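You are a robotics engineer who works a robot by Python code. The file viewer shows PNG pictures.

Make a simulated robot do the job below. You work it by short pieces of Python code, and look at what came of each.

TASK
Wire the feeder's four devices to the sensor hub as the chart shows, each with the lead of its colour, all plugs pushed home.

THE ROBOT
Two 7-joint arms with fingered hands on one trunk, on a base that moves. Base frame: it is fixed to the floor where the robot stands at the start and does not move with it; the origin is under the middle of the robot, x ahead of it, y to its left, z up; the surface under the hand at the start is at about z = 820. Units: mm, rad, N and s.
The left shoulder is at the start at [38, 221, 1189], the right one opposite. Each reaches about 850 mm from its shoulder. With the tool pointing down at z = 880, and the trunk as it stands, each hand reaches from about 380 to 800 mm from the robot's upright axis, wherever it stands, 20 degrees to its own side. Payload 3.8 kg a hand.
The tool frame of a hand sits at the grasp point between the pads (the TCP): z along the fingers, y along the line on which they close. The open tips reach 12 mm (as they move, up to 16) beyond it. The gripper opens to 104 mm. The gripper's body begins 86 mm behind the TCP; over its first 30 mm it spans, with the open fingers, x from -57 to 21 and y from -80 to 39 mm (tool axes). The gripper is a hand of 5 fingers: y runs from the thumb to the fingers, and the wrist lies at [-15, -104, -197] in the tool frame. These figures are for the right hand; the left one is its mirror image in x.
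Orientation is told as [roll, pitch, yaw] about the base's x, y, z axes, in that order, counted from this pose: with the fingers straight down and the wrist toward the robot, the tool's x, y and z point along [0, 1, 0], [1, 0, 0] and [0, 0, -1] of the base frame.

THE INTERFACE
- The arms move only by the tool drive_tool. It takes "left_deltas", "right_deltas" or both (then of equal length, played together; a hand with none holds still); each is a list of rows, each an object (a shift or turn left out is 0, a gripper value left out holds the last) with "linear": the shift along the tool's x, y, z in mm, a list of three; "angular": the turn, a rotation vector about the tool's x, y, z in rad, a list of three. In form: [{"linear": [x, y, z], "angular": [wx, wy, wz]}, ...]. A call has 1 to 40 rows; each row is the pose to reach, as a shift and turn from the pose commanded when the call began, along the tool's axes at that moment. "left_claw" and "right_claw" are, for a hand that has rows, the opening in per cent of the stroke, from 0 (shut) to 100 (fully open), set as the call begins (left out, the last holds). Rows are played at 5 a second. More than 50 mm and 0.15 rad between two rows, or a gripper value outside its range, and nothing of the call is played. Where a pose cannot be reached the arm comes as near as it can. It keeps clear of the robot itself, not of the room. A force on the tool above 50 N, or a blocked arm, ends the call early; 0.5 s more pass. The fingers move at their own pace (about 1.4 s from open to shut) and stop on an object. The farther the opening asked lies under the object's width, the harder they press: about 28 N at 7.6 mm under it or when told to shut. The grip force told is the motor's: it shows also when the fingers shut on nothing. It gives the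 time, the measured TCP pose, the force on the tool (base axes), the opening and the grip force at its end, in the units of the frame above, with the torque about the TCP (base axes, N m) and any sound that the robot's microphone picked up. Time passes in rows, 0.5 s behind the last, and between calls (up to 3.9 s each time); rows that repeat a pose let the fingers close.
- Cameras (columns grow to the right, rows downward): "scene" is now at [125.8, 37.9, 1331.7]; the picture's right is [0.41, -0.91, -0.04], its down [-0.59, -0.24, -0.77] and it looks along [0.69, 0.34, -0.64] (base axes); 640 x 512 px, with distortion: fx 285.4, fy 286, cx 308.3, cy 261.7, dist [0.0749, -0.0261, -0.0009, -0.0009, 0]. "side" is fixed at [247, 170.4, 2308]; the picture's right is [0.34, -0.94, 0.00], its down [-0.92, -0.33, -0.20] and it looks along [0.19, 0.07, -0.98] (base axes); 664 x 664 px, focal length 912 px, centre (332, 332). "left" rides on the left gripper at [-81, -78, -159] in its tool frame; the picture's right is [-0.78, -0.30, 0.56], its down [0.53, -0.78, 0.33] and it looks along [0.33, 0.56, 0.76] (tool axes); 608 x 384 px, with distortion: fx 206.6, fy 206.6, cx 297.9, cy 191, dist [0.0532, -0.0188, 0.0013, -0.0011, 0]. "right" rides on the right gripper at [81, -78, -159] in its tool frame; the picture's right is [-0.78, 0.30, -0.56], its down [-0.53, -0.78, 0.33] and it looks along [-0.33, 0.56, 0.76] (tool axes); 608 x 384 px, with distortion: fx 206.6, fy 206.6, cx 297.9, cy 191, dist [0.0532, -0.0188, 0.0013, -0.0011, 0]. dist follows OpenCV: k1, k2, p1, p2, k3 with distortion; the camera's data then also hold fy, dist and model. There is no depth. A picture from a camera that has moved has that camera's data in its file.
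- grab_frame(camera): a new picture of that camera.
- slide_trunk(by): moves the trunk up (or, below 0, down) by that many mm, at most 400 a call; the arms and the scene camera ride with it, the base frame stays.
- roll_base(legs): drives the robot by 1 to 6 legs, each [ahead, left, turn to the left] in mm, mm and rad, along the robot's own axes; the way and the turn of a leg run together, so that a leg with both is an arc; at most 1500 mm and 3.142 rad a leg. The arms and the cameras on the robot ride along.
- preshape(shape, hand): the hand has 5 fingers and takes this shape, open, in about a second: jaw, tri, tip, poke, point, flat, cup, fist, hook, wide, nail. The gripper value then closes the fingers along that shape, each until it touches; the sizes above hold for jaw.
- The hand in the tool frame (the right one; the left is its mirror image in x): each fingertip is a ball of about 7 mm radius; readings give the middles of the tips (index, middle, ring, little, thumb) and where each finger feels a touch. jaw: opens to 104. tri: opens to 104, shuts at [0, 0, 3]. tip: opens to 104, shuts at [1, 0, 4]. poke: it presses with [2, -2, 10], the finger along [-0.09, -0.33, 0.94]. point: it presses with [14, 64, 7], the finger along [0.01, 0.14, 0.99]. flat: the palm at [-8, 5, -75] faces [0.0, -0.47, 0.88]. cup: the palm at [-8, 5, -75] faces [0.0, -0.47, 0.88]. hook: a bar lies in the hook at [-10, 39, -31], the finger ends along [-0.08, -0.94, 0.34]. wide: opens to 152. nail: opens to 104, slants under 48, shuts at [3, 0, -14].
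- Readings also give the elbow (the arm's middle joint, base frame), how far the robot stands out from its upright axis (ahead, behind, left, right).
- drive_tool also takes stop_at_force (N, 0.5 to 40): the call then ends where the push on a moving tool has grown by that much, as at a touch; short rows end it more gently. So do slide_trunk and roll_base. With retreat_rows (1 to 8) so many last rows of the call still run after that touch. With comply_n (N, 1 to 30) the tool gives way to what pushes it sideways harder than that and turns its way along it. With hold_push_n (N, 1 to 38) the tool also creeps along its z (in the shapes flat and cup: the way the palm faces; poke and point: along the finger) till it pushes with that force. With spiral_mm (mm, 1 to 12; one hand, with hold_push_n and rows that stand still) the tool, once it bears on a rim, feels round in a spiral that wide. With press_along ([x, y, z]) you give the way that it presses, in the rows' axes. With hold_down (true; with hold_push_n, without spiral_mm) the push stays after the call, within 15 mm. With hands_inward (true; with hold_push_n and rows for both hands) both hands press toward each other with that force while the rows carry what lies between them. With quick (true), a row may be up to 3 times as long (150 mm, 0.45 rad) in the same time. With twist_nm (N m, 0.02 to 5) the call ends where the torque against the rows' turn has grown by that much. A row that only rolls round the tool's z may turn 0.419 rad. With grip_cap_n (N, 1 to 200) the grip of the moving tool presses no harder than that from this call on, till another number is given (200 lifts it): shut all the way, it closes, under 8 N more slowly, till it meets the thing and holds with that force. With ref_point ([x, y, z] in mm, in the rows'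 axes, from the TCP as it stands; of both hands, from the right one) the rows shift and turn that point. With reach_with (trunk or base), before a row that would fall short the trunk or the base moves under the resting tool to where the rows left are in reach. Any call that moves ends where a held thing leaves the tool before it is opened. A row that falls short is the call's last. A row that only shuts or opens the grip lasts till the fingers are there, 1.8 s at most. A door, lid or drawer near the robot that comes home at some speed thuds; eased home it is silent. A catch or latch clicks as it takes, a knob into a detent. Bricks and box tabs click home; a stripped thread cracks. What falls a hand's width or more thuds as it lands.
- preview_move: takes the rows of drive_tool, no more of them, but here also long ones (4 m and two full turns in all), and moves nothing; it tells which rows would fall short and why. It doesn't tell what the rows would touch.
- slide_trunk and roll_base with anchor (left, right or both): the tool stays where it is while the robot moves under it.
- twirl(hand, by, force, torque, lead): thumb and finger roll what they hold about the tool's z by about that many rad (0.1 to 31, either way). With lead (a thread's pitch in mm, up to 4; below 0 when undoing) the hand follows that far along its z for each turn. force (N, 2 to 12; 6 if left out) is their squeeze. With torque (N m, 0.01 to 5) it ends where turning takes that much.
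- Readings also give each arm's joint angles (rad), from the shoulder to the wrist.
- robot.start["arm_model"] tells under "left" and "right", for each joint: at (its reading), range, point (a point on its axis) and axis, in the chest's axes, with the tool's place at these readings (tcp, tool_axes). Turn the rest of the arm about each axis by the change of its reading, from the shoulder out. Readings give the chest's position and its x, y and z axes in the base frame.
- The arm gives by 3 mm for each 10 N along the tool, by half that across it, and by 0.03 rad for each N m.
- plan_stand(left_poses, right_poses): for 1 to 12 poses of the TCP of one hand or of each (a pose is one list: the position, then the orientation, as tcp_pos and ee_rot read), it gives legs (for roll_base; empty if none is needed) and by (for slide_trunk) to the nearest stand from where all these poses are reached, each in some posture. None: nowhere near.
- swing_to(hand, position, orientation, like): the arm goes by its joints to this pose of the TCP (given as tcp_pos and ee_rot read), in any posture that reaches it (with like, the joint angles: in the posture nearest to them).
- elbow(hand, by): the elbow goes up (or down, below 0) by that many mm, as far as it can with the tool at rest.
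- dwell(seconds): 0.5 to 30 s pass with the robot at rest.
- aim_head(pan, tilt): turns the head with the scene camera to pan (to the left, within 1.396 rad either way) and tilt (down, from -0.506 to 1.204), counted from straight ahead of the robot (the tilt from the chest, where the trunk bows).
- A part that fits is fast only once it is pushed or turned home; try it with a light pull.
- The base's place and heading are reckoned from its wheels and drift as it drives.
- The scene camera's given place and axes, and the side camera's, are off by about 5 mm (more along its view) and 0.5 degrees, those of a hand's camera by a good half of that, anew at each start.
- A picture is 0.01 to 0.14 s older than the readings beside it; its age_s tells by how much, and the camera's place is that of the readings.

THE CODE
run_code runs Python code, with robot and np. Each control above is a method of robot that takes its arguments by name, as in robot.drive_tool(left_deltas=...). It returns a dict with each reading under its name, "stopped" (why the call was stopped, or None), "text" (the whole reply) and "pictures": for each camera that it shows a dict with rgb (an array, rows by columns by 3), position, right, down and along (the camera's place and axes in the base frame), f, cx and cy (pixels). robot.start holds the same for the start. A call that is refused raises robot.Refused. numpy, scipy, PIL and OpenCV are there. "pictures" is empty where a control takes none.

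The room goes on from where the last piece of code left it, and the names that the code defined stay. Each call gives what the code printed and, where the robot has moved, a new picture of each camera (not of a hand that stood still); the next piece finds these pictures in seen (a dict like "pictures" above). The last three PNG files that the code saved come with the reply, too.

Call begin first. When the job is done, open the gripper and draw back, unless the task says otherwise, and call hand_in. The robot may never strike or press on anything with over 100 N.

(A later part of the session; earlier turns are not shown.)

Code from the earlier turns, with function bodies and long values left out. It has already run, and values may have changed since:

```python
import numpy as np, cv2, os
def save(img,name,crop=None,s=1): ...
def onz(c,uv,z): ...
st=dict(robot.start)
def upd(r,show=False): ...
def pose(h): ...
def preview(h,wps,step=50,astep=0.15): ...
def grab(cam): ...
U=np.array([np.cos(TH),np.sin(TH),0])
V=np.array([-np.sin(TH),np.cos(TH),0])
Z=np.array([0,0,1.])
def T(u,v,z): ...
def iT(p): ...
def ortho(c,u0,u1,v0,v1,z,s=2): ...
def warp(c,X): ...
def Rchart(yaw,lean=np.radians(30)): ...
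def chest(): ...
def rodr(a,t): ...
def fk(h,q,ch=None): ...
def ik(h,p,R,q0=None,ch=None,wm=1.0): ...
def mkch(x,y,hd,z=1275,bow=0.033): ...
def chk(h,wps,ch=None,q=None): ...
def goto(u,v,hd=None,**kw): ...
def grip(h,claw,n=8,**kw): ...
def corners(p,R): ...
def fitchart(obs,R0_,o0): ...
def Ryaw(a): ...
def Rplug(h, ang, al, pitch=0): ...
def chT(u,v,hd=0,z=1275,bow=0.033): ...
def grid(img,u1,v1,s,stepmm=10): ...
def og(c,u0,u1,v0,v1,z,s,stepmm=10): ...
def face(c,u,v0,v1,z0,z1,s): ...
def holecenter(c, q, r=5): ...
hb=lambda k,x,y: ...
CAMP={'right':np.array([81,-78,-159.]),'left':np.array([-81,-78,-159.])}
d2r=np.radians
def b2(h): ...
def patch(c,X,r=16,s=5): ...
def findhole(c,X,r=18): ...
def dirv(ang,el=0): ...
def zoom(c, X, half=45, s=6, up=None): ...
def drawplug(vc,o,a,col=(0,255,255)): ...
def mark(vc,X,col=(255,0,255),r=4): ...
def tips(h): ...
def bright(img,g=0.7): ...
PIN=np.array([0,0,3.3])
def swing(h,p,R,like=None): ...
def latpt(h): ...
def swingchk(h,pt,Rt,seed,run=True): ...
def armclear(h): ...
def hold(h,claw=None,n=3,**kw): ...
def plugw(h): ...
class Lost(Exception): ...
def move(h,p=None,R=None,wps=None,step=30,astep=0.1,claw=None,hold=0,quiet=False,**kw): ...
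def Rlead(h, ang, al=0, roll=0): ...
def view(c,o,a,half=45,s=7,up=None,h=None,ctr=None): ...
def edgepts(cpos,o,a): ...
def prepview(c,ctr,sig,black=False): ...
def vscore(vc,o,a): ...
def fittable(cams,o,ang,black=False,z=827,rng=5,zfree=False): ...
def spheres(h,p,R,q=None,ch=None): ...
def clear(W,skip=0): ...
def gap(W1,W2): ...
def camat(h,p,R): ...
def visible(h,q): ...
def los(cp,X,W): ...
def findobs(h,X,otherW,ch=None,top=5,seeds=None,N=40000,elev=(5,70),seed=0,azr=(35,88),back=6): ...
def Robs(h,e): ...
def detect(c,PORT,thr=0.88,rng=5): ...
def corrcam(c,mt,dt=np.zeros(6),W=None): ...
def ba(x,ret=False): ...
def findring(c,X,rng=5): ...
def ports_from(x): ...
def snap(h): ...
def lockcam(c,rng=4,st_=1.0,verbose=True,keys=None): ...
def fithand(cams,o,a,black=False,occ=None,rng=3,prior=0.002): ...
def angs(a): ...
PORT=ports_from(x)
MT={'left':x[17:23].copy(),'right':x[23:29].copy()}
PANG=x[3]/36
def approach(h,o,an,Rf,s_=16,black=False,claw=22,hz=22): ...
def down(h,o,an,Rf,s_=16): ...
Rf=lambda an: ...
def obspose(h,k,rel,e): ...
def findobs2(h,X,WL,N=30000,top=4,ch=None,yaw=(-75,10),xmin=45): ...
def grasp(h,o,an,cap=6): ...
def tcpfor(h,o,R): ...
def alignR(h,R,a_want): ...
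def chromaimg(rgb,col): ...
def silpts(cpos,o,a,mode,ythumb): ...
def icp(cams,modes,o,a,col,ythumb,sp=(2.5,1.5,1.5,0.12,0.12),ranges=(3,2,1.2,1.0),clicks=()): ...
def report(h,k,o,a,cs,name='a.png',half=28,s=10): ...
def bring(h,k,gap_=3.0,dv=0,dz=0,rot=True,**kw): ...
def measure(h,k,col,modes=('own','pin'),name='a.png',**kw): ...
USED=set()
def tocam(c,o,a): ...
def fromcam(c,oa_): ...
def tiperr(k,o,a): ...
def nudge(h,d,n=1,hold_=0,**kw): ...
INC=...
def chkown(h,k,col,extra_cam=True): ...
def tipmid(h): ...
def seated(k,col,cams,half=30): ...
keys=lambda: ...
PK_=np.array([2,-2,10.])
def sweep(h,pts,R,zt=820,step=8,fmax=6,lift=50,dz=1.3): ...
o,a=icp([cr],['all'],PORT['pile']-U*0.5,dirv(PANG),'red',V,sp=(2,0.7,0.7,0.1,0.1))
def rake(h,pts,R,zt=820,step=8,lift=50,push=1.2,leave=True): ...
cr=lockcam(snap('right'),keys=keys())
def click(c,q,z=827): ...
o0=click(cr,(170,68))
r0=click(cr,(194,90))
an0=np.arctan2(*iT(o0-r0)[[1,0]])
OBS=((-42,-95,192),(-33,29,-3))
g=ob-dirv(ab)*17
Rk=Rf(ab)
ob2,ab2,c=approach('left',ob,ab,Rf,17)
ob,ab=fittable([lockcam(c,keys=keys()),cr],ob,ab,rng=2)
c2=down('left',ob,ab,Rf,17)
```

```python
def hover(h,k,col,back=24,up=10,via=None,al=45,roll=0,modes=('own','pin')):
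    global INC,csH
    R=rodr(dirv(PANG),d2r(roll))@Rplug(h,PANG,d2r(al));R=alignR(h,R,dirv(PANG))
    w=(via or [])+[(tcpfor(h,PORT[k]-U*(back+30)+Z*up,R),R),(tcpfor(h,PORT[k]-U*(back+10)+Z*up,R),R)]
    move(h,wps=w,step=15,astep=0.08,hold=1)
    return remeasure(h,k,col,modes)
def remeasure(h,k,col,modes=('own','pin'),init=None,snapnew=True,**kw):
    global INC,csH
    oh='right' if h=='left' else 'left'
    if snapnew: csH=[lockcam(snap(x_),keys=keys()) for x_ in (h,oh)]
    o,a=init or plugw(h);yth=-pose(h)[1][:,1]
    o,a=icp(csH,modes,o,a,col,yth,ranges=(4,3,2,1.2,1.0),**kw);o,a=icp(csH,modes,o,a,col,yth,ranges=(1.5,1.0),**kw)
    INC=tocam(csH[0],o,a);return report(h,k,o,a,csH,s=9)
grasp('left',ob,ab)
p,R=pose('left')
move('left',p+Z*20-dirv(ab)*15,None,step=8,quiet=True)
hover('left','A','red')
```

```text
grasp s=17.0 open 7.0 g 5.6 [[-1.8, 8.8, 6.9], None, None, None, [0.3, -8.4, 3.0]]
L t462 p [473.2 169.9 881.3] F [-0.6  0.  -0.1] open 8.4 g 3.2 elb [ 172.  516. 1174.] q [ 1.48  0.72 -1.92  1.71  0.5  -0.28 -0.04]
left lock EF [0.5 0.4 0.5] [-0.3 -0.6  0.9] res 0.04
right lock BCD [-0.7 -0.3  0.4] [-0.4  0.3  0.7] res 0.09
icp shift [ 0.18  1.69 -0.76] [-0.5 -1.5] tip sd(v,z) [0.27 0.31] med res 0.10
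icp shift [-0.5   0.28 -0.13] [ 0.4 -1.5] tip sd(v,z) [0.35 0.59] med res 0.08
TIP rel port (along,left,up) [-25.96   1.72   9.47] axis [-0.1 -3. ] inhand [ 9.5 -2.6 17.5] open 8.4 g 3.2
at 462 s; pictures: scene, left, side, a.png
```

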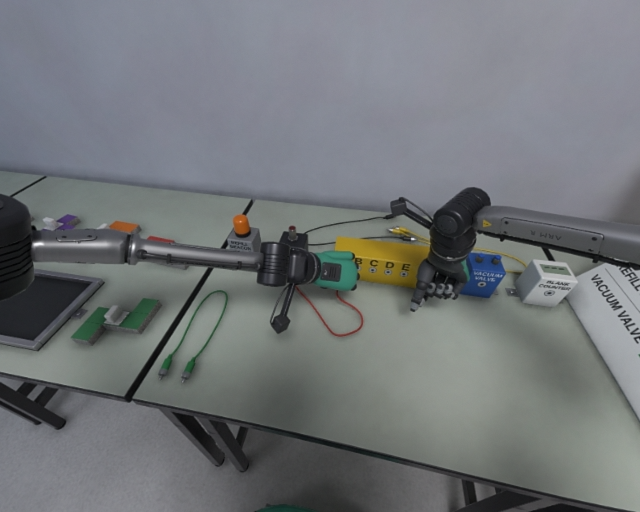

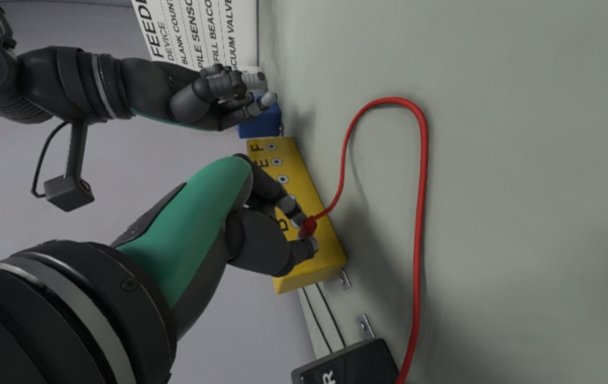

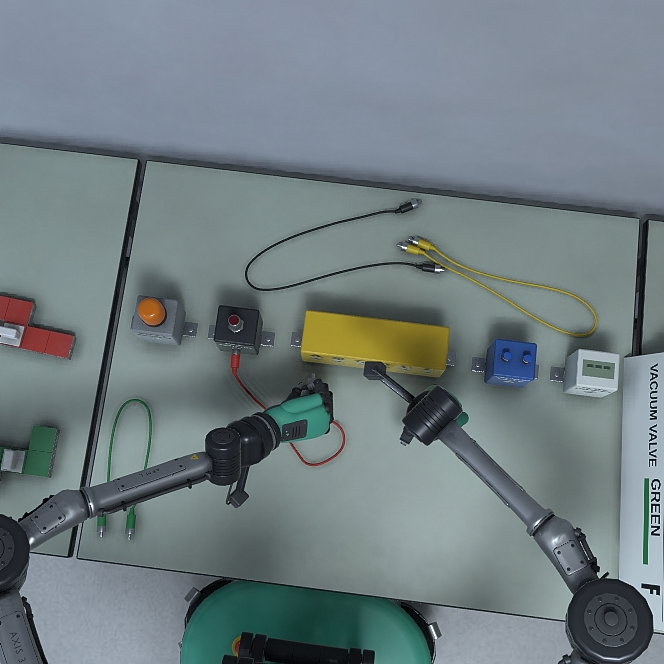

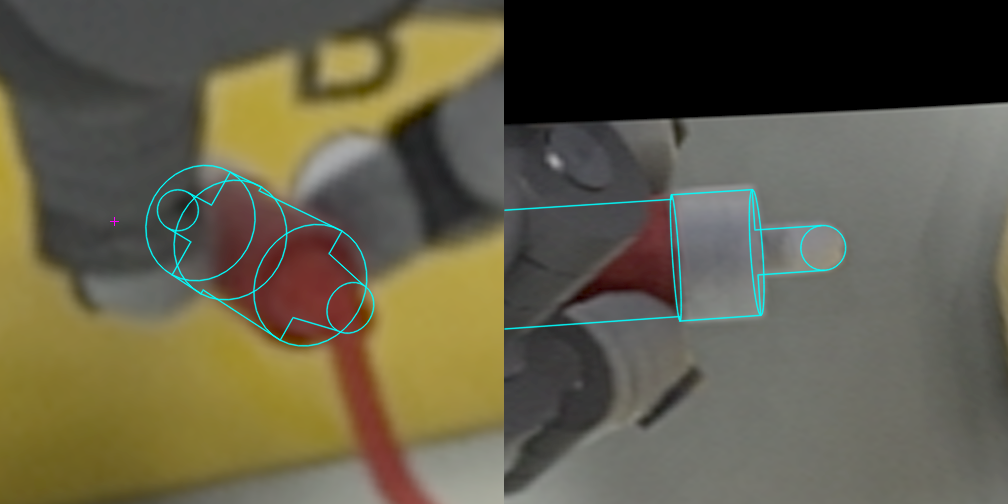

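```python
def chromaimg(rgb,col):
    I=rgb.astype(np.float32);R_,G_,B_=I[...,0],I[...,1],I[...,2]
    if col=='red': return np.maximum(R_-G_-0.25*np.maximum(G_-B_,0),0)
    return dict(green=np.maximum(G_-np.maximum(R_,B_),0),yellow=(R_+G_)/2-B_,black=-(R_+G_+B_)/3)[col]
_sil=silpts
def silpts(cpos,o,a,mode,ythumb):
    P_,N_,K=_sil(cpos,o,a,mode,ythumb)
    if mode!='own':return P_,N_,K
    w_=o-a*15-cpos;w_/=np.linalg.norm(w_);e1=np.cross(a,w_);e1/=np.linalg.norm(e1)
    if e1@ythumb<0:e1=-e1
    e2=np.cross(a,e1)
    if e2@w_>0:e2=-e2
    e3=np.cross(e1,w_);e3*=np.sign(e3@a);c_=abs(a@w_)
    X=[o+7*(np.sin(t)*e1+np.cos(t)*e2) for t in(-1.4,-1.15,-0.9)]+[o-a*s0-7*e1 for s0 in(2,5)]
    Nn=[np.sin(t)*e1*c_+np.cos(t)*e3 for t in(-1.4,-1.15,-0.9)]+[-e1,-e1]
    return np.vstack([P_,X]),np.vstack([N_,Nn]),np.r_[K,[False]*5]
remeasure('left','A','red',snapnew=False);print(st['left_fingertips'][0],st['left_fingertips'][4],st.get('left_touch'))
```

```text
icp shift [ 0.01 -0.03  0.01] [-0.6  1.2] tip sd(v,z) [0.13 0.14] med res 0.08
icp shift [-0. -0.  0.] [-0.  0.] tip sd(v,z) [0.13 0.14] med res 0.08
TIP rel port (along,left,up) [-25.94   1.46   9.96] axis [-0.6 -1.8] inhand [ 9.7 -2.5 17.3] open 8.4 g 3.2
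[-0.5, 11.2, 4.8] [0.3, -14.0, 3.5] [[-1.7, 5.2, 3.3], None, None, None, [-1.4, -7.7, 3.7]]
at 462 s; pictures: a.png
```

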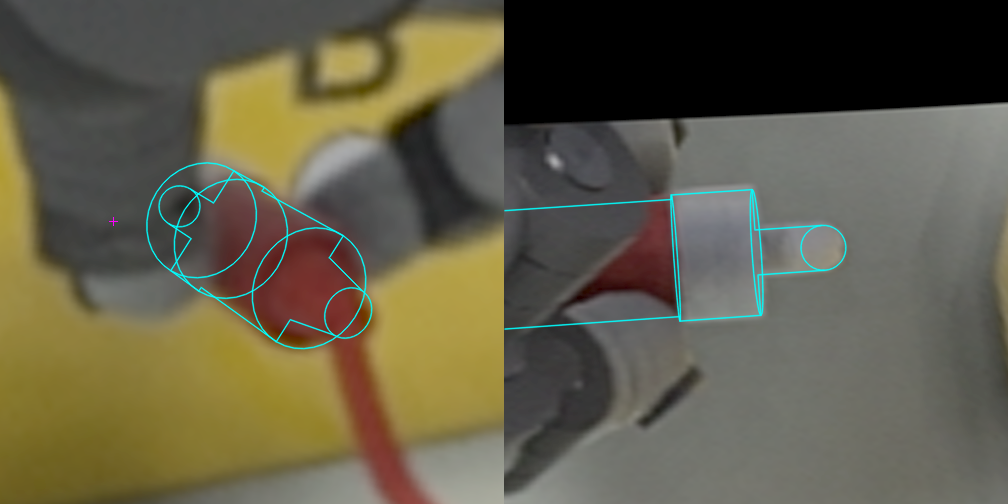

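```python
def rigid(h,k,verbose=False):
    c=lockcam(snap(h),keys=keys(),verbose=verbose);return tiperr(k,*fromcam(c,INC))
def lineup(h,k,bias=(0,0),gap_=3.0):
    e,ax=tiperr(k,*fromcam(csH[0],INC))
    bring(h,k,gap_+1,rot=np.abs(ax).max()>2.5)
    for it in range(3):
        e,ax=rigid(h,k,it==0);e=e+np.r_[0,bias];print(' line',e.round(2),ax.round(1))
        if np.hypot(e[1],e[2])<0.45:break
        nudge(h,(-gap_-e[0],-e[1],-e[2]),1,1);e=np.array([-gap_,0,0])
    return e
def feed(h,k,e,firm=20,fmax=19):
    d=e[0]
    if d<-1.5: nudge(h,(-1-d,0,0),2,1);d=-1
    while d<4.4:
        r,F=nudge(h,(1.1,0,0),1,2);d+=1.1
        if F[0]<-1.2:break
    e2,ax=rigid(h,k);print(' first contact',e2.round(2),'F',F.round(1))
    if e2[0]<0.9 and F[0]<-1.2:
        nudge(h,(-4,0,0),2,1);print('ON THE FACE');return False
    nudge(h,(0,0,0),1,2,**{h+'_claw':0},grip_cap_n=firm)
    ok=False
    for i in range(16):
        lat=np.clip(F[1:]*0.12,-0.3,0.3)*(np.abs(F[1:])>1)
        r,F=nudge(h,(1.4,*lat),1,2)
        if 'snap' in r['text'] or 'click' in r['text']: ok=True;break
        if F[0]<-fmax or r['stopped']:break
    if ok: r,F=nudge(h,(1.0,0,0),1,2)
    print(' end',rigid(h,k)[0].round(2),'snap',ok)
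    nudge(h,(F[0]*0.45,0,0),2,2)
    return ok
def letgo(h,k,side=40):
    hold(h,22,3);p,R=pose(h);sg=1 if h=='left' else -1
    move(h,wps=[(p-U*12+Z*20,None),(p-U*50+Z*70+V*side*sg,None)],step=8,hold=1);USED.add(k)
def verify(k,col,name='a.png'):
    cr=lockcam(snap('right'),keys=keys());cl=lockcam(snap('left'),keys=keys())
    save(seated(k,col,[cr,cl]),name,None,0.7)
    o,a=icp([cr,cl],['all','all'],PORT[k],dirv(PANG),col,V);print('collar gap %.2f'%(-(o-PORT[k])@dirv(PANG)),tiperr(k,o,a))
e=lineup('left','A',(0,0.4))
if feed('left','A',e): letgo('left','A');verify('A','red')
```

```text
left lock DEF [-0.  -0.  -0.3] [ 0.2  0.3 -0. ] res 0.01
 line [-3.96 -0.04 -0.07] [-0.6 -1.5]
  t464 p [498.9 168.9 870.7] F [-0.3 -0.2 -0.1] open 8.4 g 3.2 [[-1.2, 5.7, 3.7], None, None, None, [-0.7, -7.8, 4.4]]
  t465 p [499.5 168.9 870.8] F [-0.2 -0.2 -0.1] open 8.4 g 3.0 [[-0.2, 7.0, 3.4], None, None, None, [-1.3, -8.8, 4.2]]
  t466 p [501.4 168.9 870.5] F [-0.3  0.1  0. ] open 8.4 g 3.3 [[-0.8, 6.3, 3.9], None, None, None, [-0.9, -8.1, 4.4]]
  t467 p [502.2 169.2 868.9] F [-1.  -0.3 -0.3] open 8.4 g 2.8 [[-0.7, 5.7, 4.2], None, None, None, [-1.2, -7.6, 4.1]]
  t468 p [503.1 168.2 870.4] F [-1.9  0.2 -0.1] open 6.9 g 5.6 [[-1.1, 6.5, 4.9], None, None, None, [-0.8, -7.0, 3.9]]
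 first contact [ 2.21 -0.2   0.  ] F [-1.9  0.2 -0.1]
  t469 p [505.  169.2 870.7] F [-1.7  0.3  0.1] open 7.3 g 11.8 [[-9.3, 5.1, 3.5], None, None, None, [-2.2, -6.8, 3.1]]
  t470 p [504.5 167.9 869.3] F [-2.9 -1.7 -0. ] open 6.1 g 20.1 [[-1.2, 8.1, 4.1], None, None, None, [-3.1, -4.7, 2.7]]
  t471 p [505.  167.8 869.1] F [-4.3 -1.2  0.6] open 6.1 g 20.1 [[-2.5, 8.4, 4.2], None, None, None, [-2.8, -4.6, 3.1]]
  t472 p [505.  168.7 870.5] F [-5.  -1.4  0.1] open 6.1 g 20.1 [[-1.3, 7.8, 3.3], None, None, None, [-3.0, -4.8, 2.6]]
  t473 p [505.5 168.4 870.2] F [-7.3 -0.9  0.4] open 6.3 g 20.3 [[-2.2, 7.9, 4.7], None, None, None, [-3.2, -4.6, 3.7]]
  t473 p [506.9 166.7 870. ] F [-9.2 -0.4  0.2] open 6.3 g 19.7 [[-1.2, 7.3, 4.0], None, None, None, [-2.5, -5.3, 3.1]]
  t474 p [507.2 166.3 869.9] F [-11.5  -0.2  -0.4] open 6.3 g 20.2 [[-0.8, 8.1, 4.0], None, None, None, [-3.3, -5.1, 3.5]]
  t475 p [507.3 167.9 869.7] F [-13.6   0.5   0.3] open 5.8 g 20.2 [[-2.0, 7.7, 4.2], None, None, None, [-2.8, -4.9, 2.3]]
  t476 p [507.5 167.7 869.8] F [-15.1   0.5   0.9] open 5.9 g 20.0 [[-1.7, 7.8, 4.7], None, None, None, [-3.1, -5.2, 3.9]]
  t476 p [508.1 166.8 871.1] F [-17.3   0.2   0.7] open 6.2 g 20.2 [[-1.7, 8.1, 4.0], None, None, None, [-3.1, -5.4, 3.7]]
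  t477 p [510.5 168.2 871.1] F [-17.    0.5   1.3] open 7.5 g 20.0 [[-2.1, 7.1, 4.2], None, None, None, [-5.8, -5.0, 3.0]]
  t478 p [510.6 167.  871.6] F [-16.9   0.2   2.6] open 7.5 g 20.1 [[-2.3, 6.4, 4.1], None, None, None, [-6.8, -5.1, 3.9]]
  t479 p [511.2 166.5 872.2] F [-17.8   0.2   3.3] open 7.4 g 19.9 [[-2.0, 5.2, 4.1], None, None, None, [-9.0, -5.8, 3.1]]
  t479 p [511.6 166.1 872.5] F [-18.2   0.9   4.5] open 7.4 g 20.1 [[-1.7, 4.2, 3.9], None, None, None, [-9.2, -4.9, 2.7]]
  t480 p [513.6 165.5 873.7] F [-20.6   1.1   4.6] open 7.4 g 20.6 [[-3.0, 5.2, 4.0], None, None, None, [-9.4, -5.1, 3.0]]
 end [12.65 -3.85  3.11] snap False
  t481 p [511.9 167.8 873.3] F [-6.2 -1.2  3.1] open 6.3 g 20.0 [[-2.5, 5.3, 5.0], None, None, None, [-8.3, -5.1, 2.3]]
at 481 s; pictures: scene, left, side
```

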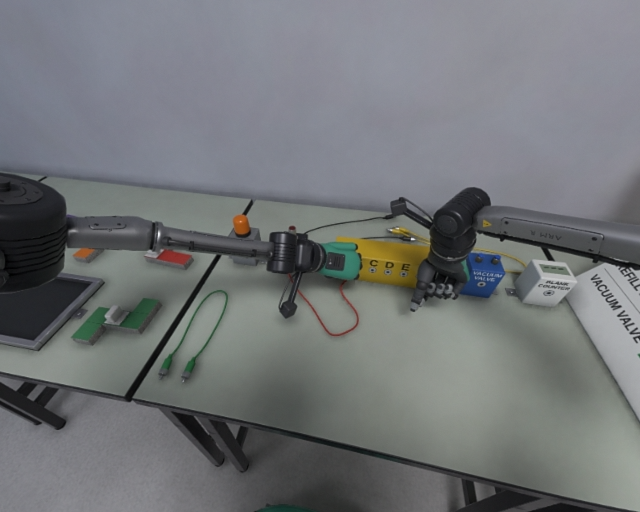

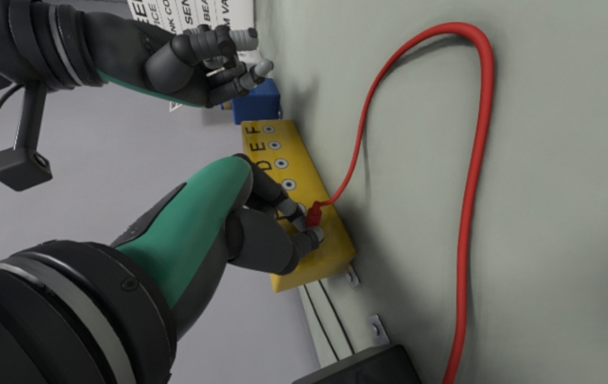

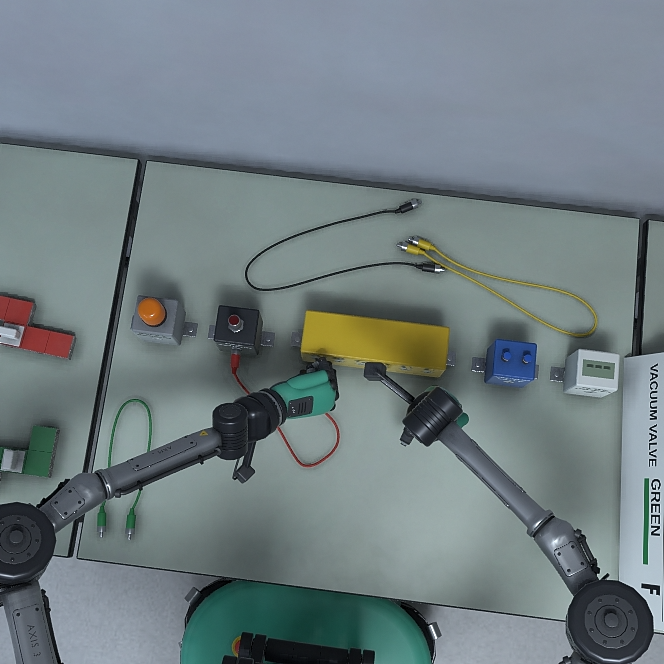

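```python
nudge('left',(-2,0,-1),2,2)
cl=lockcam(snap('left'),keys=keys());cr=lockcam(snap('right'),keys=keys())
ims=[]
for c in (cl,cr):
    vc=zoom(c,PORT['A']-U*20,32,10);vc['rgb']=bright(vc['rgb'],0.6);mark(vc,[PORT['A'],PORT['A']-U*20,PORT['A']-U*40]);ims.append(vc['rgb'])
save(np.hstack(ims),'a.png')
```

```text
t482 p [511.5 168.2 873. ] F [-3.  -1.6  4. ] open 6.2 g 19.6 [[-2.2, 6.1, 5.2], None, None, None, [-7.9, -4.5, 3.4]]
left lock DEF [0.1 0.5 0.4] [-0.4 -0.4  0. ] res 0.07
right lock CDF [-0.  -0.2  1.9] [ 0.1 -0.1 -1.5] res 0.09
at 482 s; pictures: scene, side, a.png
```

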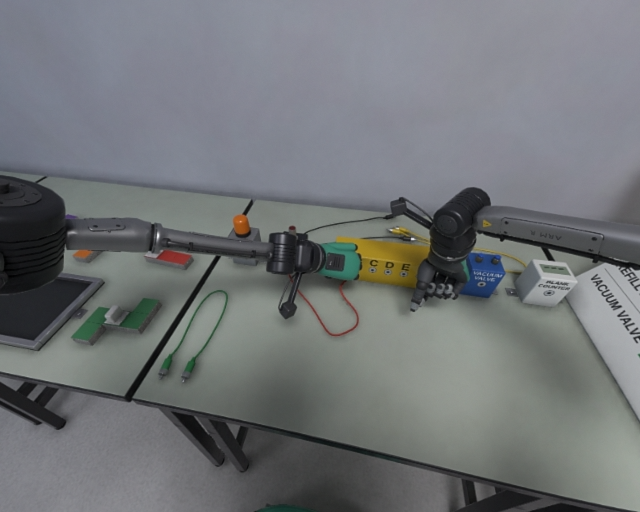

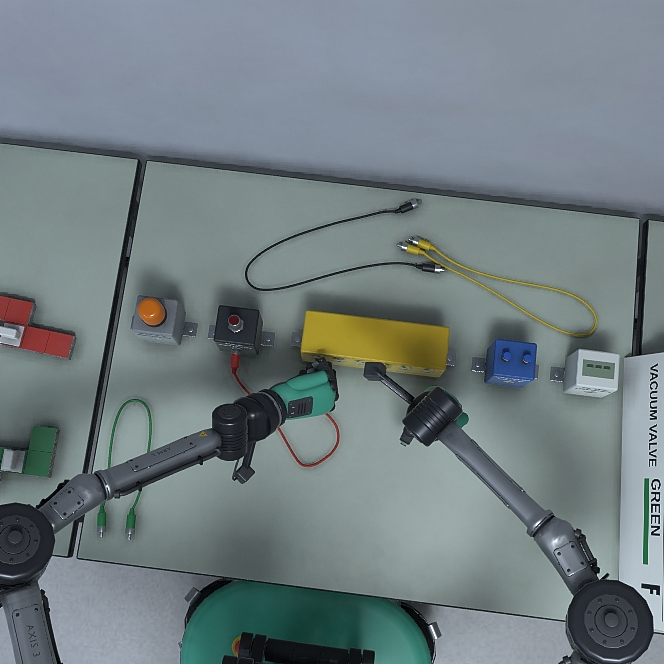

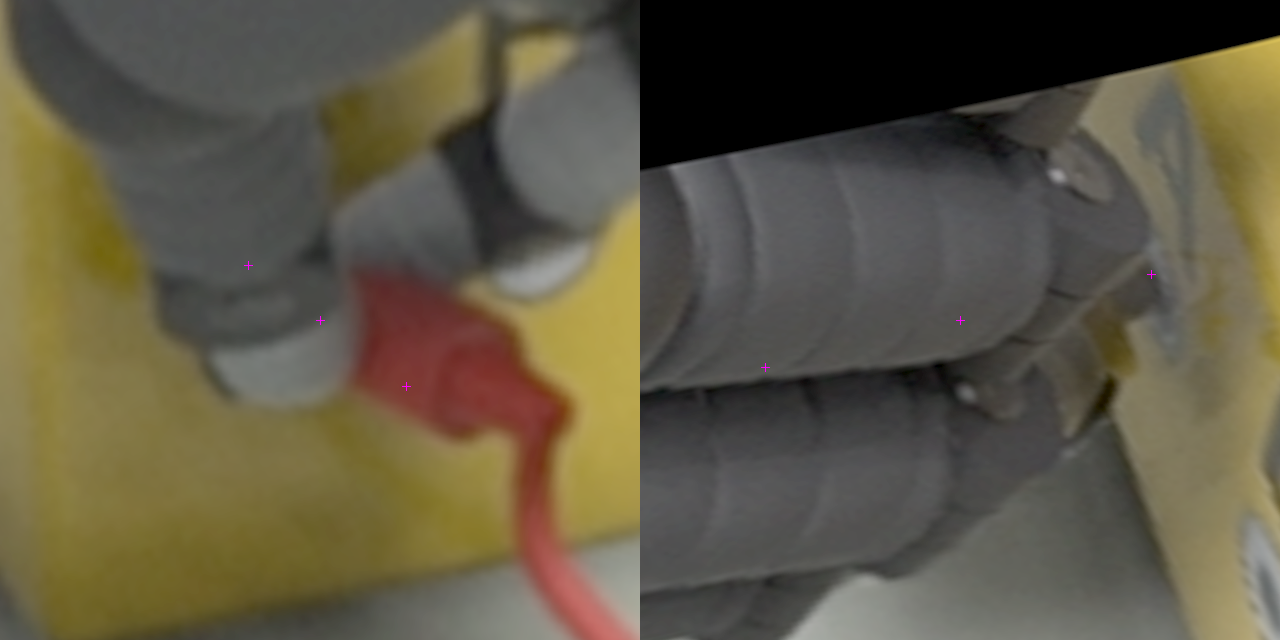

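```python
nudge('left',(0,0,0),1,1,left_claw=0,grip_cap_n=8)
nudge('left',(-30,-4,0),5,1)
cl=lockcam(snap('left'),keys=keys());cr=lockcam(snap('right'),keys=keys())
ims=[]
for c in (cl,cr):
    vc=zoom(c,tips('left')[[0,4]].mean(0),35,8);vc['rgb']=bright(vc['rgb'],0.6);ims.append(vc['rgb'])
save(np.hstack(ims),'a.png')
```

```text
t483 p [511.1 168.2 871.4] F [-4.  -0.5  3.1] open 7.7 g 9.1 [[-1.8, 5.1, 5.5], None, None, None, [-7.3, -6.0, 5.0]]
STOPPED: stopped in row 6 (left hand): the held thing left the tool; the commanded pose is now the measured one
  t485 p [485.9 165.2 871.2] F [0.5 0.5 0.7] open 0.0 g 3.7 []
left lock DEF [0.2 0.5 0.3] [-0.2 -0.3  0.3] res 0.05
right lock BCD [-0.6  0.4  1.1] [0.3 0.3 0.2] res 0.07
at 485 s; pictures: scene, left, side, a.png
```

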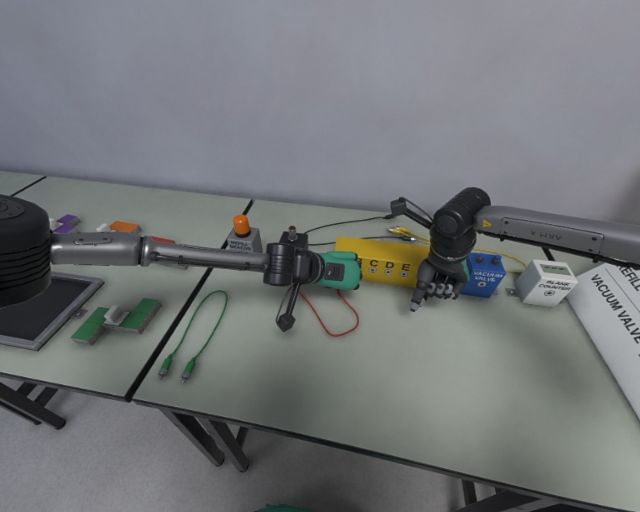

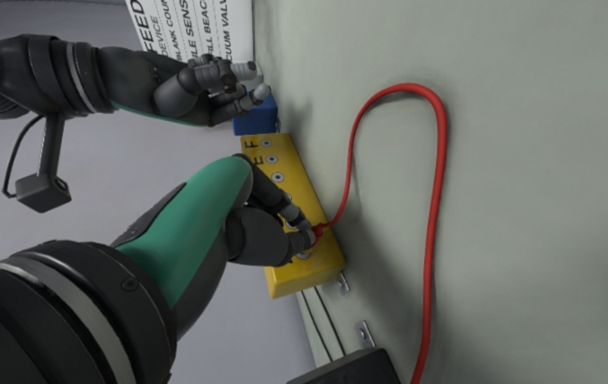

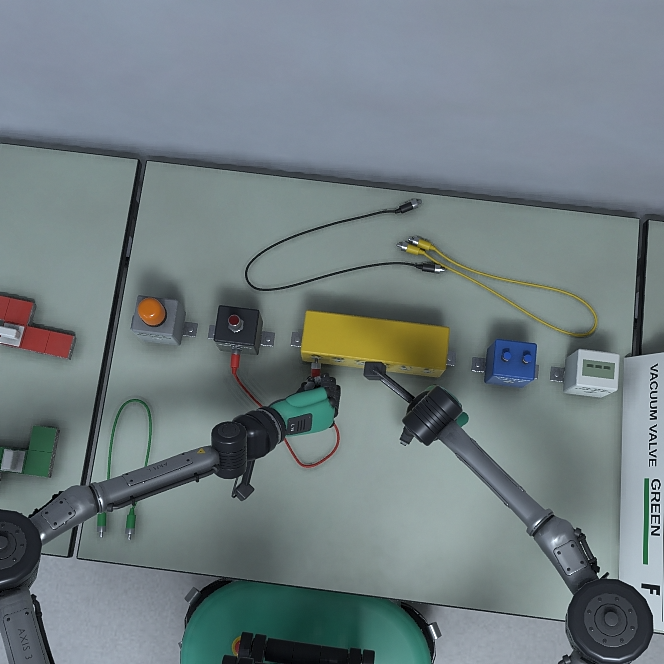

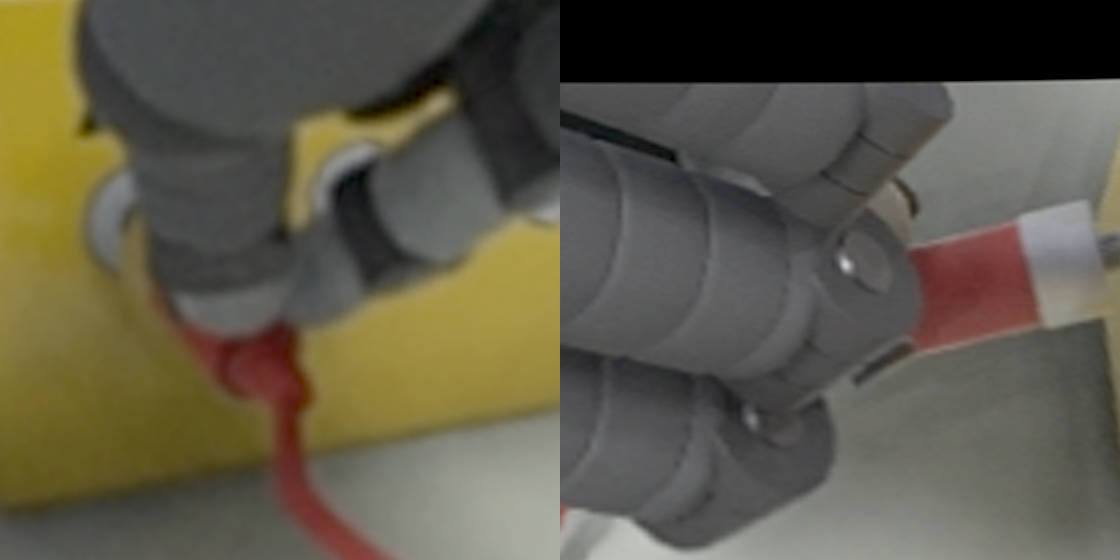

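```python
p,R=pose('left');move('left',p-U*30+Z*25+V*25,None,claw=22,step=8,hold=1)
cl=lockcam(snap('left'),keys=[k for k in keys() if k!='A']);cr=lockcam(snap('right'),keys=[k for k in keys() if k!='A'])
a=dirv(PANG+0.1,0.25);o=PORT['A']-a*6
for it in range(3): o,a=icp([cl,cr],['all','all'],o,a,'red',V,sp=(4,3,3,0.25,0.25),ranges=(5,3,2,1.2) if it<2 else (1.5,1))
print(tiperr('A',o,a))
ims=[]
for c in (cl,cr):
    vc=zoom(c,o-a*12,30,9);vc['rgb']=bright(vc['rgb'],0.62);drawplug(vc,o,a);mark(vc,PORT['A']);ims.append(vc['rgb'])
save(np.hstack(ims),'a.png')
```

```text
L t486 p [456.6 191.1 895.4] F [-1.2  0.6  0.1] open 22.6 g 0.0 elb [ 155.  541. 1181.] q [ 1.5   0.82 -1.92  1.83  0.5  -0.3  -0.06]
left lock DEF [0.2 0.3 0.5] [-0.2 -0.6  0.3] res 0.04
right lock BCD [-0.7  0.4  1.1] [0.3 0.4 0.1] res 0.09
icp shift [-1.63  0.12 -0.48] [ 0.4 -1.1] tip sd(v,z) [0.16 0.22] med res 0.12
icp shift [0.01 0.01 0.01] [-0.1  0.1] tip sd(v,z) [0.16 0.21] med res 0.13
icp shift [0.   0.01 0.02] [0.1 0. ] tip sd(v,z) [0.15 0.2 ] med res 0.09
(array([ 2.55,  0.34, -0.82]), array([ 6.22, 13.39]))
at 487 s; pictures: scene, left, side, a.png
```

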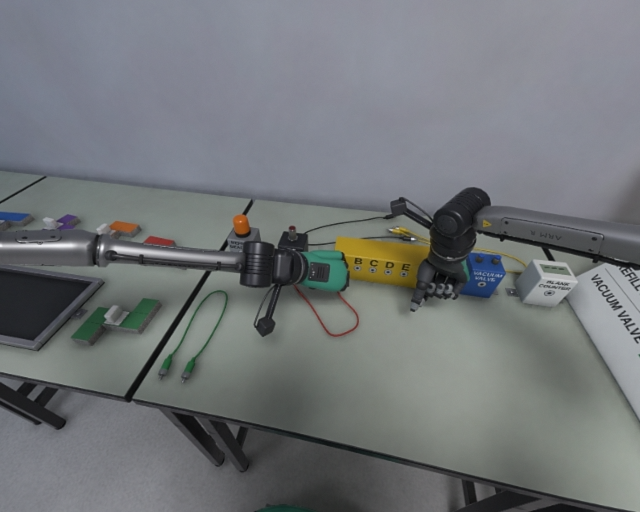

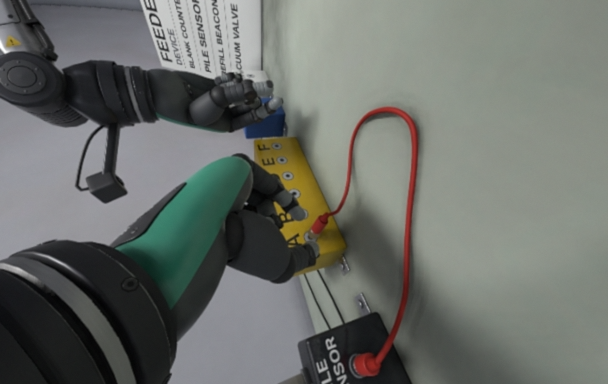

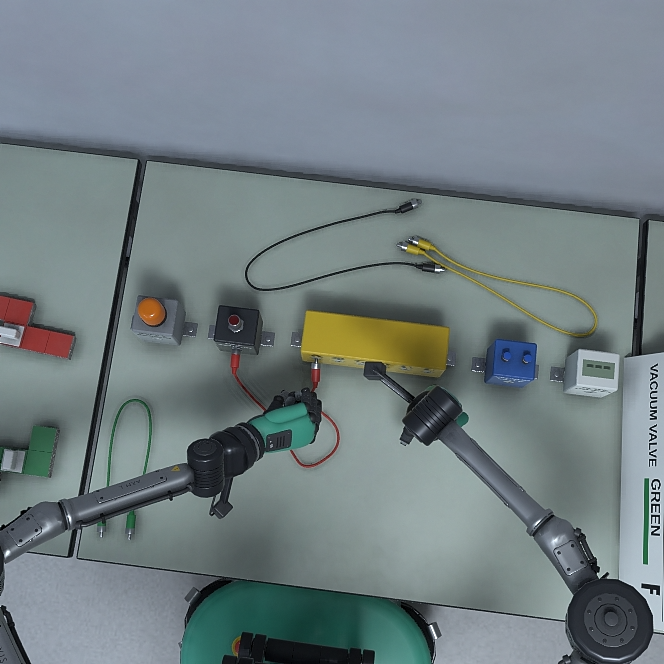

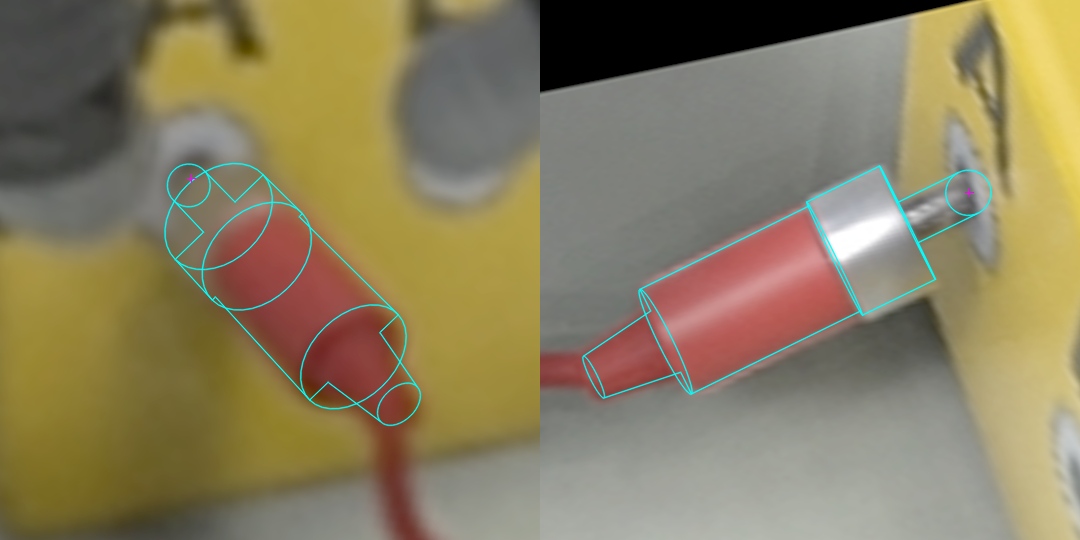

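```python
def Raxis(h,a,al=45,roll=0):
    an,el=d2r(angs(a));return rodr(a,d2r(roll))@Rplug(h,an,d2r(al),el)
def regrip(h,k,o,a,s_=14.5,firm=26,al=45,roll=0):
    global INC
    R=Raxis(h,a,al,roll);g=o-a*s_;P0=np.array([-0.5 if h=='left' else 0.5,0,3.0])
    up=np.cross(a,np.cross(Z,a));up/=np.linalg.norm(up)
    move(h,g-R@P0+up*16-a*6,R,step=10,claw=23,quiet=True,hold=1)
    c=lockcam(snap(h),keys=[x_ for x_ in keys() if x_!=k]);p,Rm=pose(h)
    pc=c['position']-Rm@(CAMP[h]+MT[h][:3]);dp=pc-p;print('tcp by camera - read',iT(dp))
    move(h,g-R@P0-dp,R,step=5,quiet=True,hold=1,stop_at_force=3)
    c=lockcam(snap(h),keys=[x_ for x_ in keys() if x_!=k],verbose=False);INC=tocam(c,o,a)
    nudge(h,(0,0,0),1,3,**{h+'_claw':0},grip_cap_n=8);nudge(h,(0,0,0),1,2,**{h+'_claw':0},grip_cap_n=firm)
def ownfit(h,k,col,tipfixed=None,show=True):
    # own-camera fit; with the pin in the socket's mouth its tip is known
    global INC
    c=lockcam(snap(h),keys=[x_ for x_ in keys() if x_!=k],verbose=False);o,a=fromcam(c,INC)
    cl_=()
    if tipfixed is not None:
        cl_=[({'position':tipfixed-d*100},tipfixed,7.5) for d in (Z,V)]
    o,a=icp([c],['own'],o,a,col,-pose(h)[1][:,1],sp=(1.5,2,2,0.15,0.15) if tipfixed is not None else (0.5,1.5,0.7,0.04,0.04),ranges=(4,3,2,1.2,1),clicks=cl_)
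    INC=tocam(c,o,a);e,ax=tiperr(k,o,a);print(' own',e.round(2),ax.round(1))
    if show:
        vc=zoom(c,o-a*15,26,9);vc['rgb']=bright(vc['rgb'],0.62);drawplug(vc,o,a);mark(vc,PORT[k]);IMS.append(vc['rgb'])
    return o,a,c
def square(h,k,o,a,c):
    # turn the hand about the pin's tip so that the plug points along the socket
    p,R=pose(h);pc=c['position']-R@(CAMP[h]+MT[h][:3]);n_=dirv(PANG);v=np.cross(a,n_);Q=rodr(v,np.arctan2(np.linalg.norm(v),a@n_))
    tip=o+a*7.5;pn=tip+Q@(pc-tip);move(h,p+(pn-pc),Q@R,step=2,astep=0.05,hold=1,quiet=True)
IMS=[]
tipA=PORT['A']+dirv(PANG)*0.0
regrip('left','A',o,a)
o,a,c=ownfit('left','A','red',tipA);square('left','A',o,a,c)
o,a,c=ownfit('left','A','red',tipA)
save(np.hstack(IMS),'a.png');b2('left')
```

```text
left lock CDEF [ 0.1  0.1 -0.1] [0.2 0.1 0.3] res 0.03
tcp by camera - read [ 0.4   0.35 -0.1 ]
  t492 p [503.  168.  862.1] F [-0.2 -0.  -0.1] open 8.4 g 3.9 [[-0.6, 6.1, 4.8], None, None, None, [-2.3, -8.1, 3.5]]
  t492 p [502.9 168.  862.1] F [-0.2 -0.7 -0.1] open 8.4 g 11.7 [[-1.1, 6.5, 5.0], None, None, None, [-1.9, -8.0, 4.7]]
icp shift [ 0.7   1.6  -1.64] [-4.4  6.1] tip sd(v,z) [0.12 0.12] med res 0.07
 own [ 2.49 -0.02  0.01] [ 1.6 19.4]
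icp shift [-0.68 -0.25 -0.86] [1.8 2.9] tip sd(v,z) [0.13 0.13] med res 0.09
 own [ 2.5  -0.04  0.04] [1.7 3.3]
L t494 p [505.2 169.4 869.6] F [-1.2 -2.4 -0.2] open 7.0 g 26.3 elb [ 199.  478. 1196.] q [ 1.6   0.57 -2.06  1.54  0.82 -0.26 -0.11]
at 494 s; pictures: scene, left, side, a.png
```

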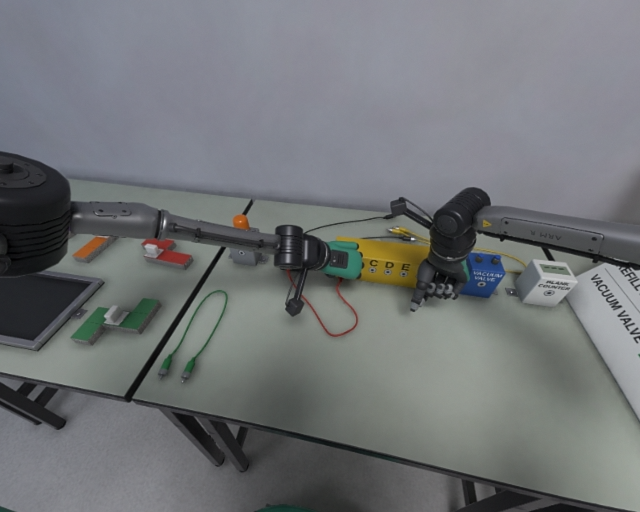

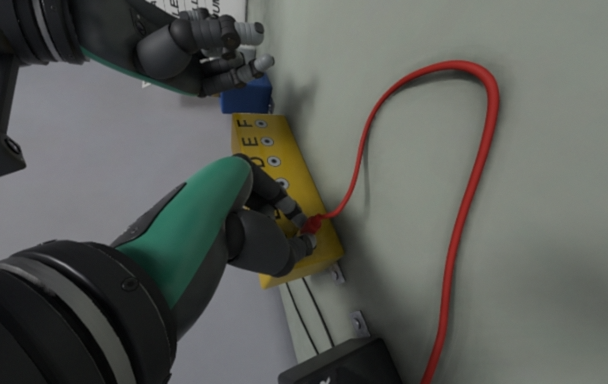

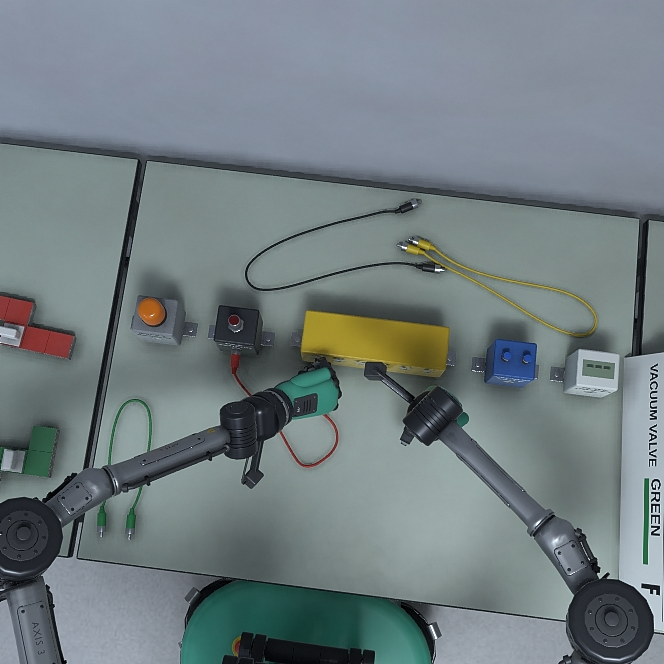

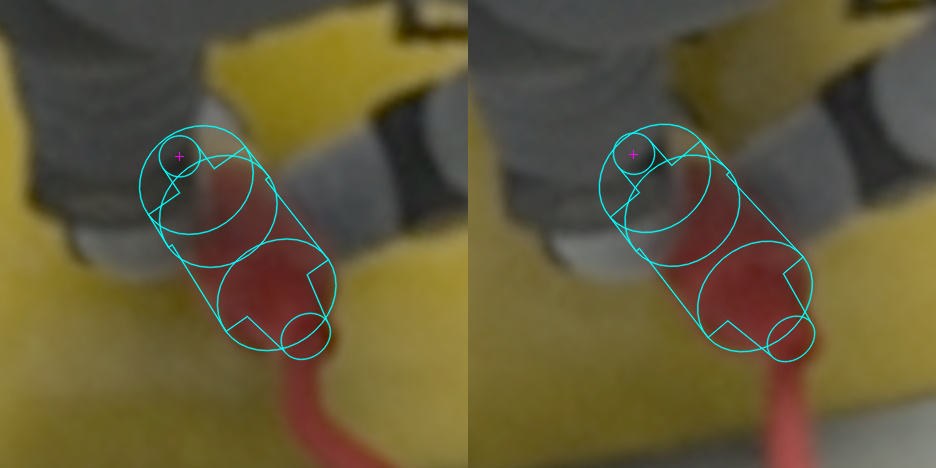

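```python
IMS=[]
nudge('left',(0,1.2,1.2),1,1)
o,a,c=ownfit('left','A','red',tipA)
r,F=nudge('left',(15,0,0),5,0,stop_at_force=17)
o,a,c=ownfit('left','A','red',None)
save(np.hstack(IMS),'a.png')
```

```text
t495 p [504.1 169.5 871.4] F [-0.8 -3.  -0.8] open 6.3 g 25.9 [[-0.9, 5.9, 5.3], None, None, None, [-1.1, -7.4, 2.8]]
icp shift [ 0.36 -0.29 -0.01] [-1.3 -1.4] tip sd(v,z) [0.12 0.38] med res 0.07
 own [ 2.5  -0.02  0.96] [0.4 1.8]
  t496 p [512.1 167.9 873.4] F [-15.7  -2.8   3.2] open 7.1 g 26.2 [[-1.9, 4.4, 4.8], None, None, None, [-4.8, -6.2, 2.6]]
icp shift [-0.14 -2.11 -4.6 ] [5.9 0.4] tip sd(v,z) [0.8  0.61] med res 0.06
 own [10.09 -2.01 -1.17] [6. 2.]
at 496 s; pictures: scene, left, side, a.png
```

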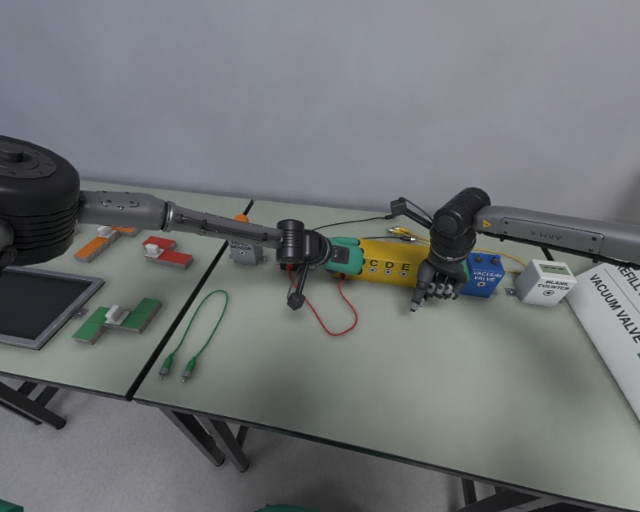

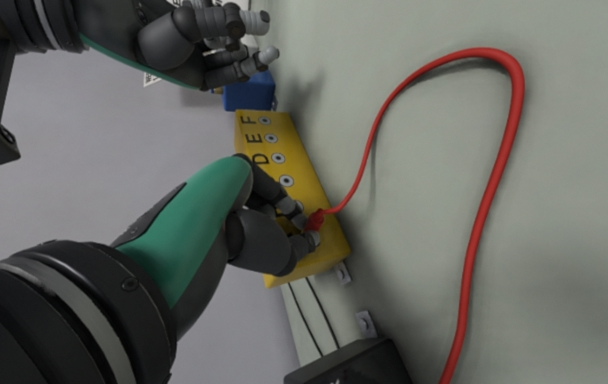

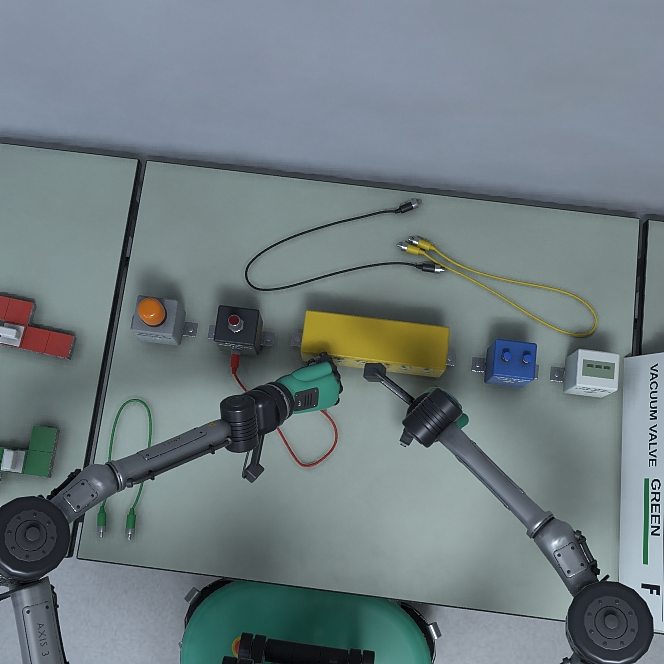

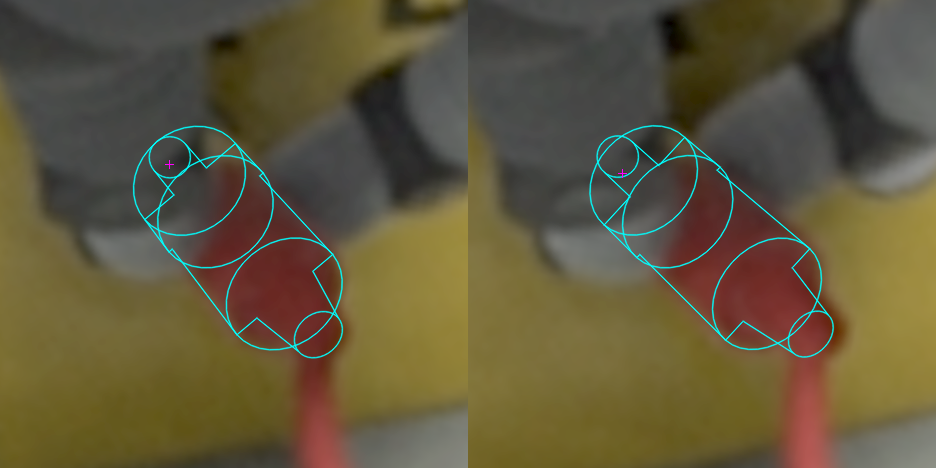

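```python
nudge('left',(-7,0,-1),2,2)
hold('left',22,3)
def freefit(k,col,o=None,a=None,back=True,h='left'):
    if back:
        p,R=pose(h);move(h,wps=[(p-U*5+Z*14,None),(p-U*45+Z*28+V*22*(1 if h=='left' else -1),None)],step=8,hold=1,quiet=True)
    cl=lockcam(snap('left'),keys=[x_ for x_ in keys() if x_!=k],verbose=False);cr=lockcam(snap('right'),keys=[x_ for x_ in keys() if x_!=k],verbose=False)
    best=None
    for d,el in ((6,0.2),(1,0.06)):
        a=dirv(PANG+0.03,el);o=PORT[k]-a*d
        for it in range(2): o,a=icp([cl,cr],['all','all'],o,a,col,V,sp=(4,3,3,0.25,0.25),ranges=(5,3,2,1.2) if it<1 else (2,1))
        sc=sum(vscore(prepview(c,o-a*15,0.4,col=='black'),o,a) for c in (cl,cr))
        if best is None or sc>best[0]:best=(sc,o,a)
    sc,o,a=best;print('FREE',*tiperr(k,o,a));ims=[]
    for c in (cl,cr):
        vc=zoom(c,o-a*12,28,8);vc['rgb']=bright(vc['rgb'],0.62);drawplug(vc,o,a);mark(vc,PORT[k]);ims.append(vc['rgb'])
    save(np.hstack(ims),'a.png');return o,a
o,a=freefit('A','red')
```

```text
t498 p [511.5 169.4 874.7] F [-4.7 -3.   6.7] open 6.0 g 4.4 [[-2.4, 2.8, 5.6], None, None, None, [-1.5, -2.2, 5.3]]
icp shift [ 1.19 -0.23  1.74] [ 0.6 -6.8] tip sd(v,z) [0.15 0.23] med res 0.15
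icp shift [-0.02 -0.    0.04] [ 0.  -0.3] tip sd(v,z) [0.14 0.21] med res 0.13
icp shift [-3.84 -0.3  -0.83] [0.1 1.9] tip sd(v,z) [0.15 0.25] med res 0.14
icp shift [ 0.02  0.03 -0.03] [-0.1  0. ] tip sd(v,z) [0.14 0.22] med res 0.14
FREE [ 5.14  0.09 -0.46] [2.33 4.42]
at 502 s; pictures: scene, left, side, a.png
```

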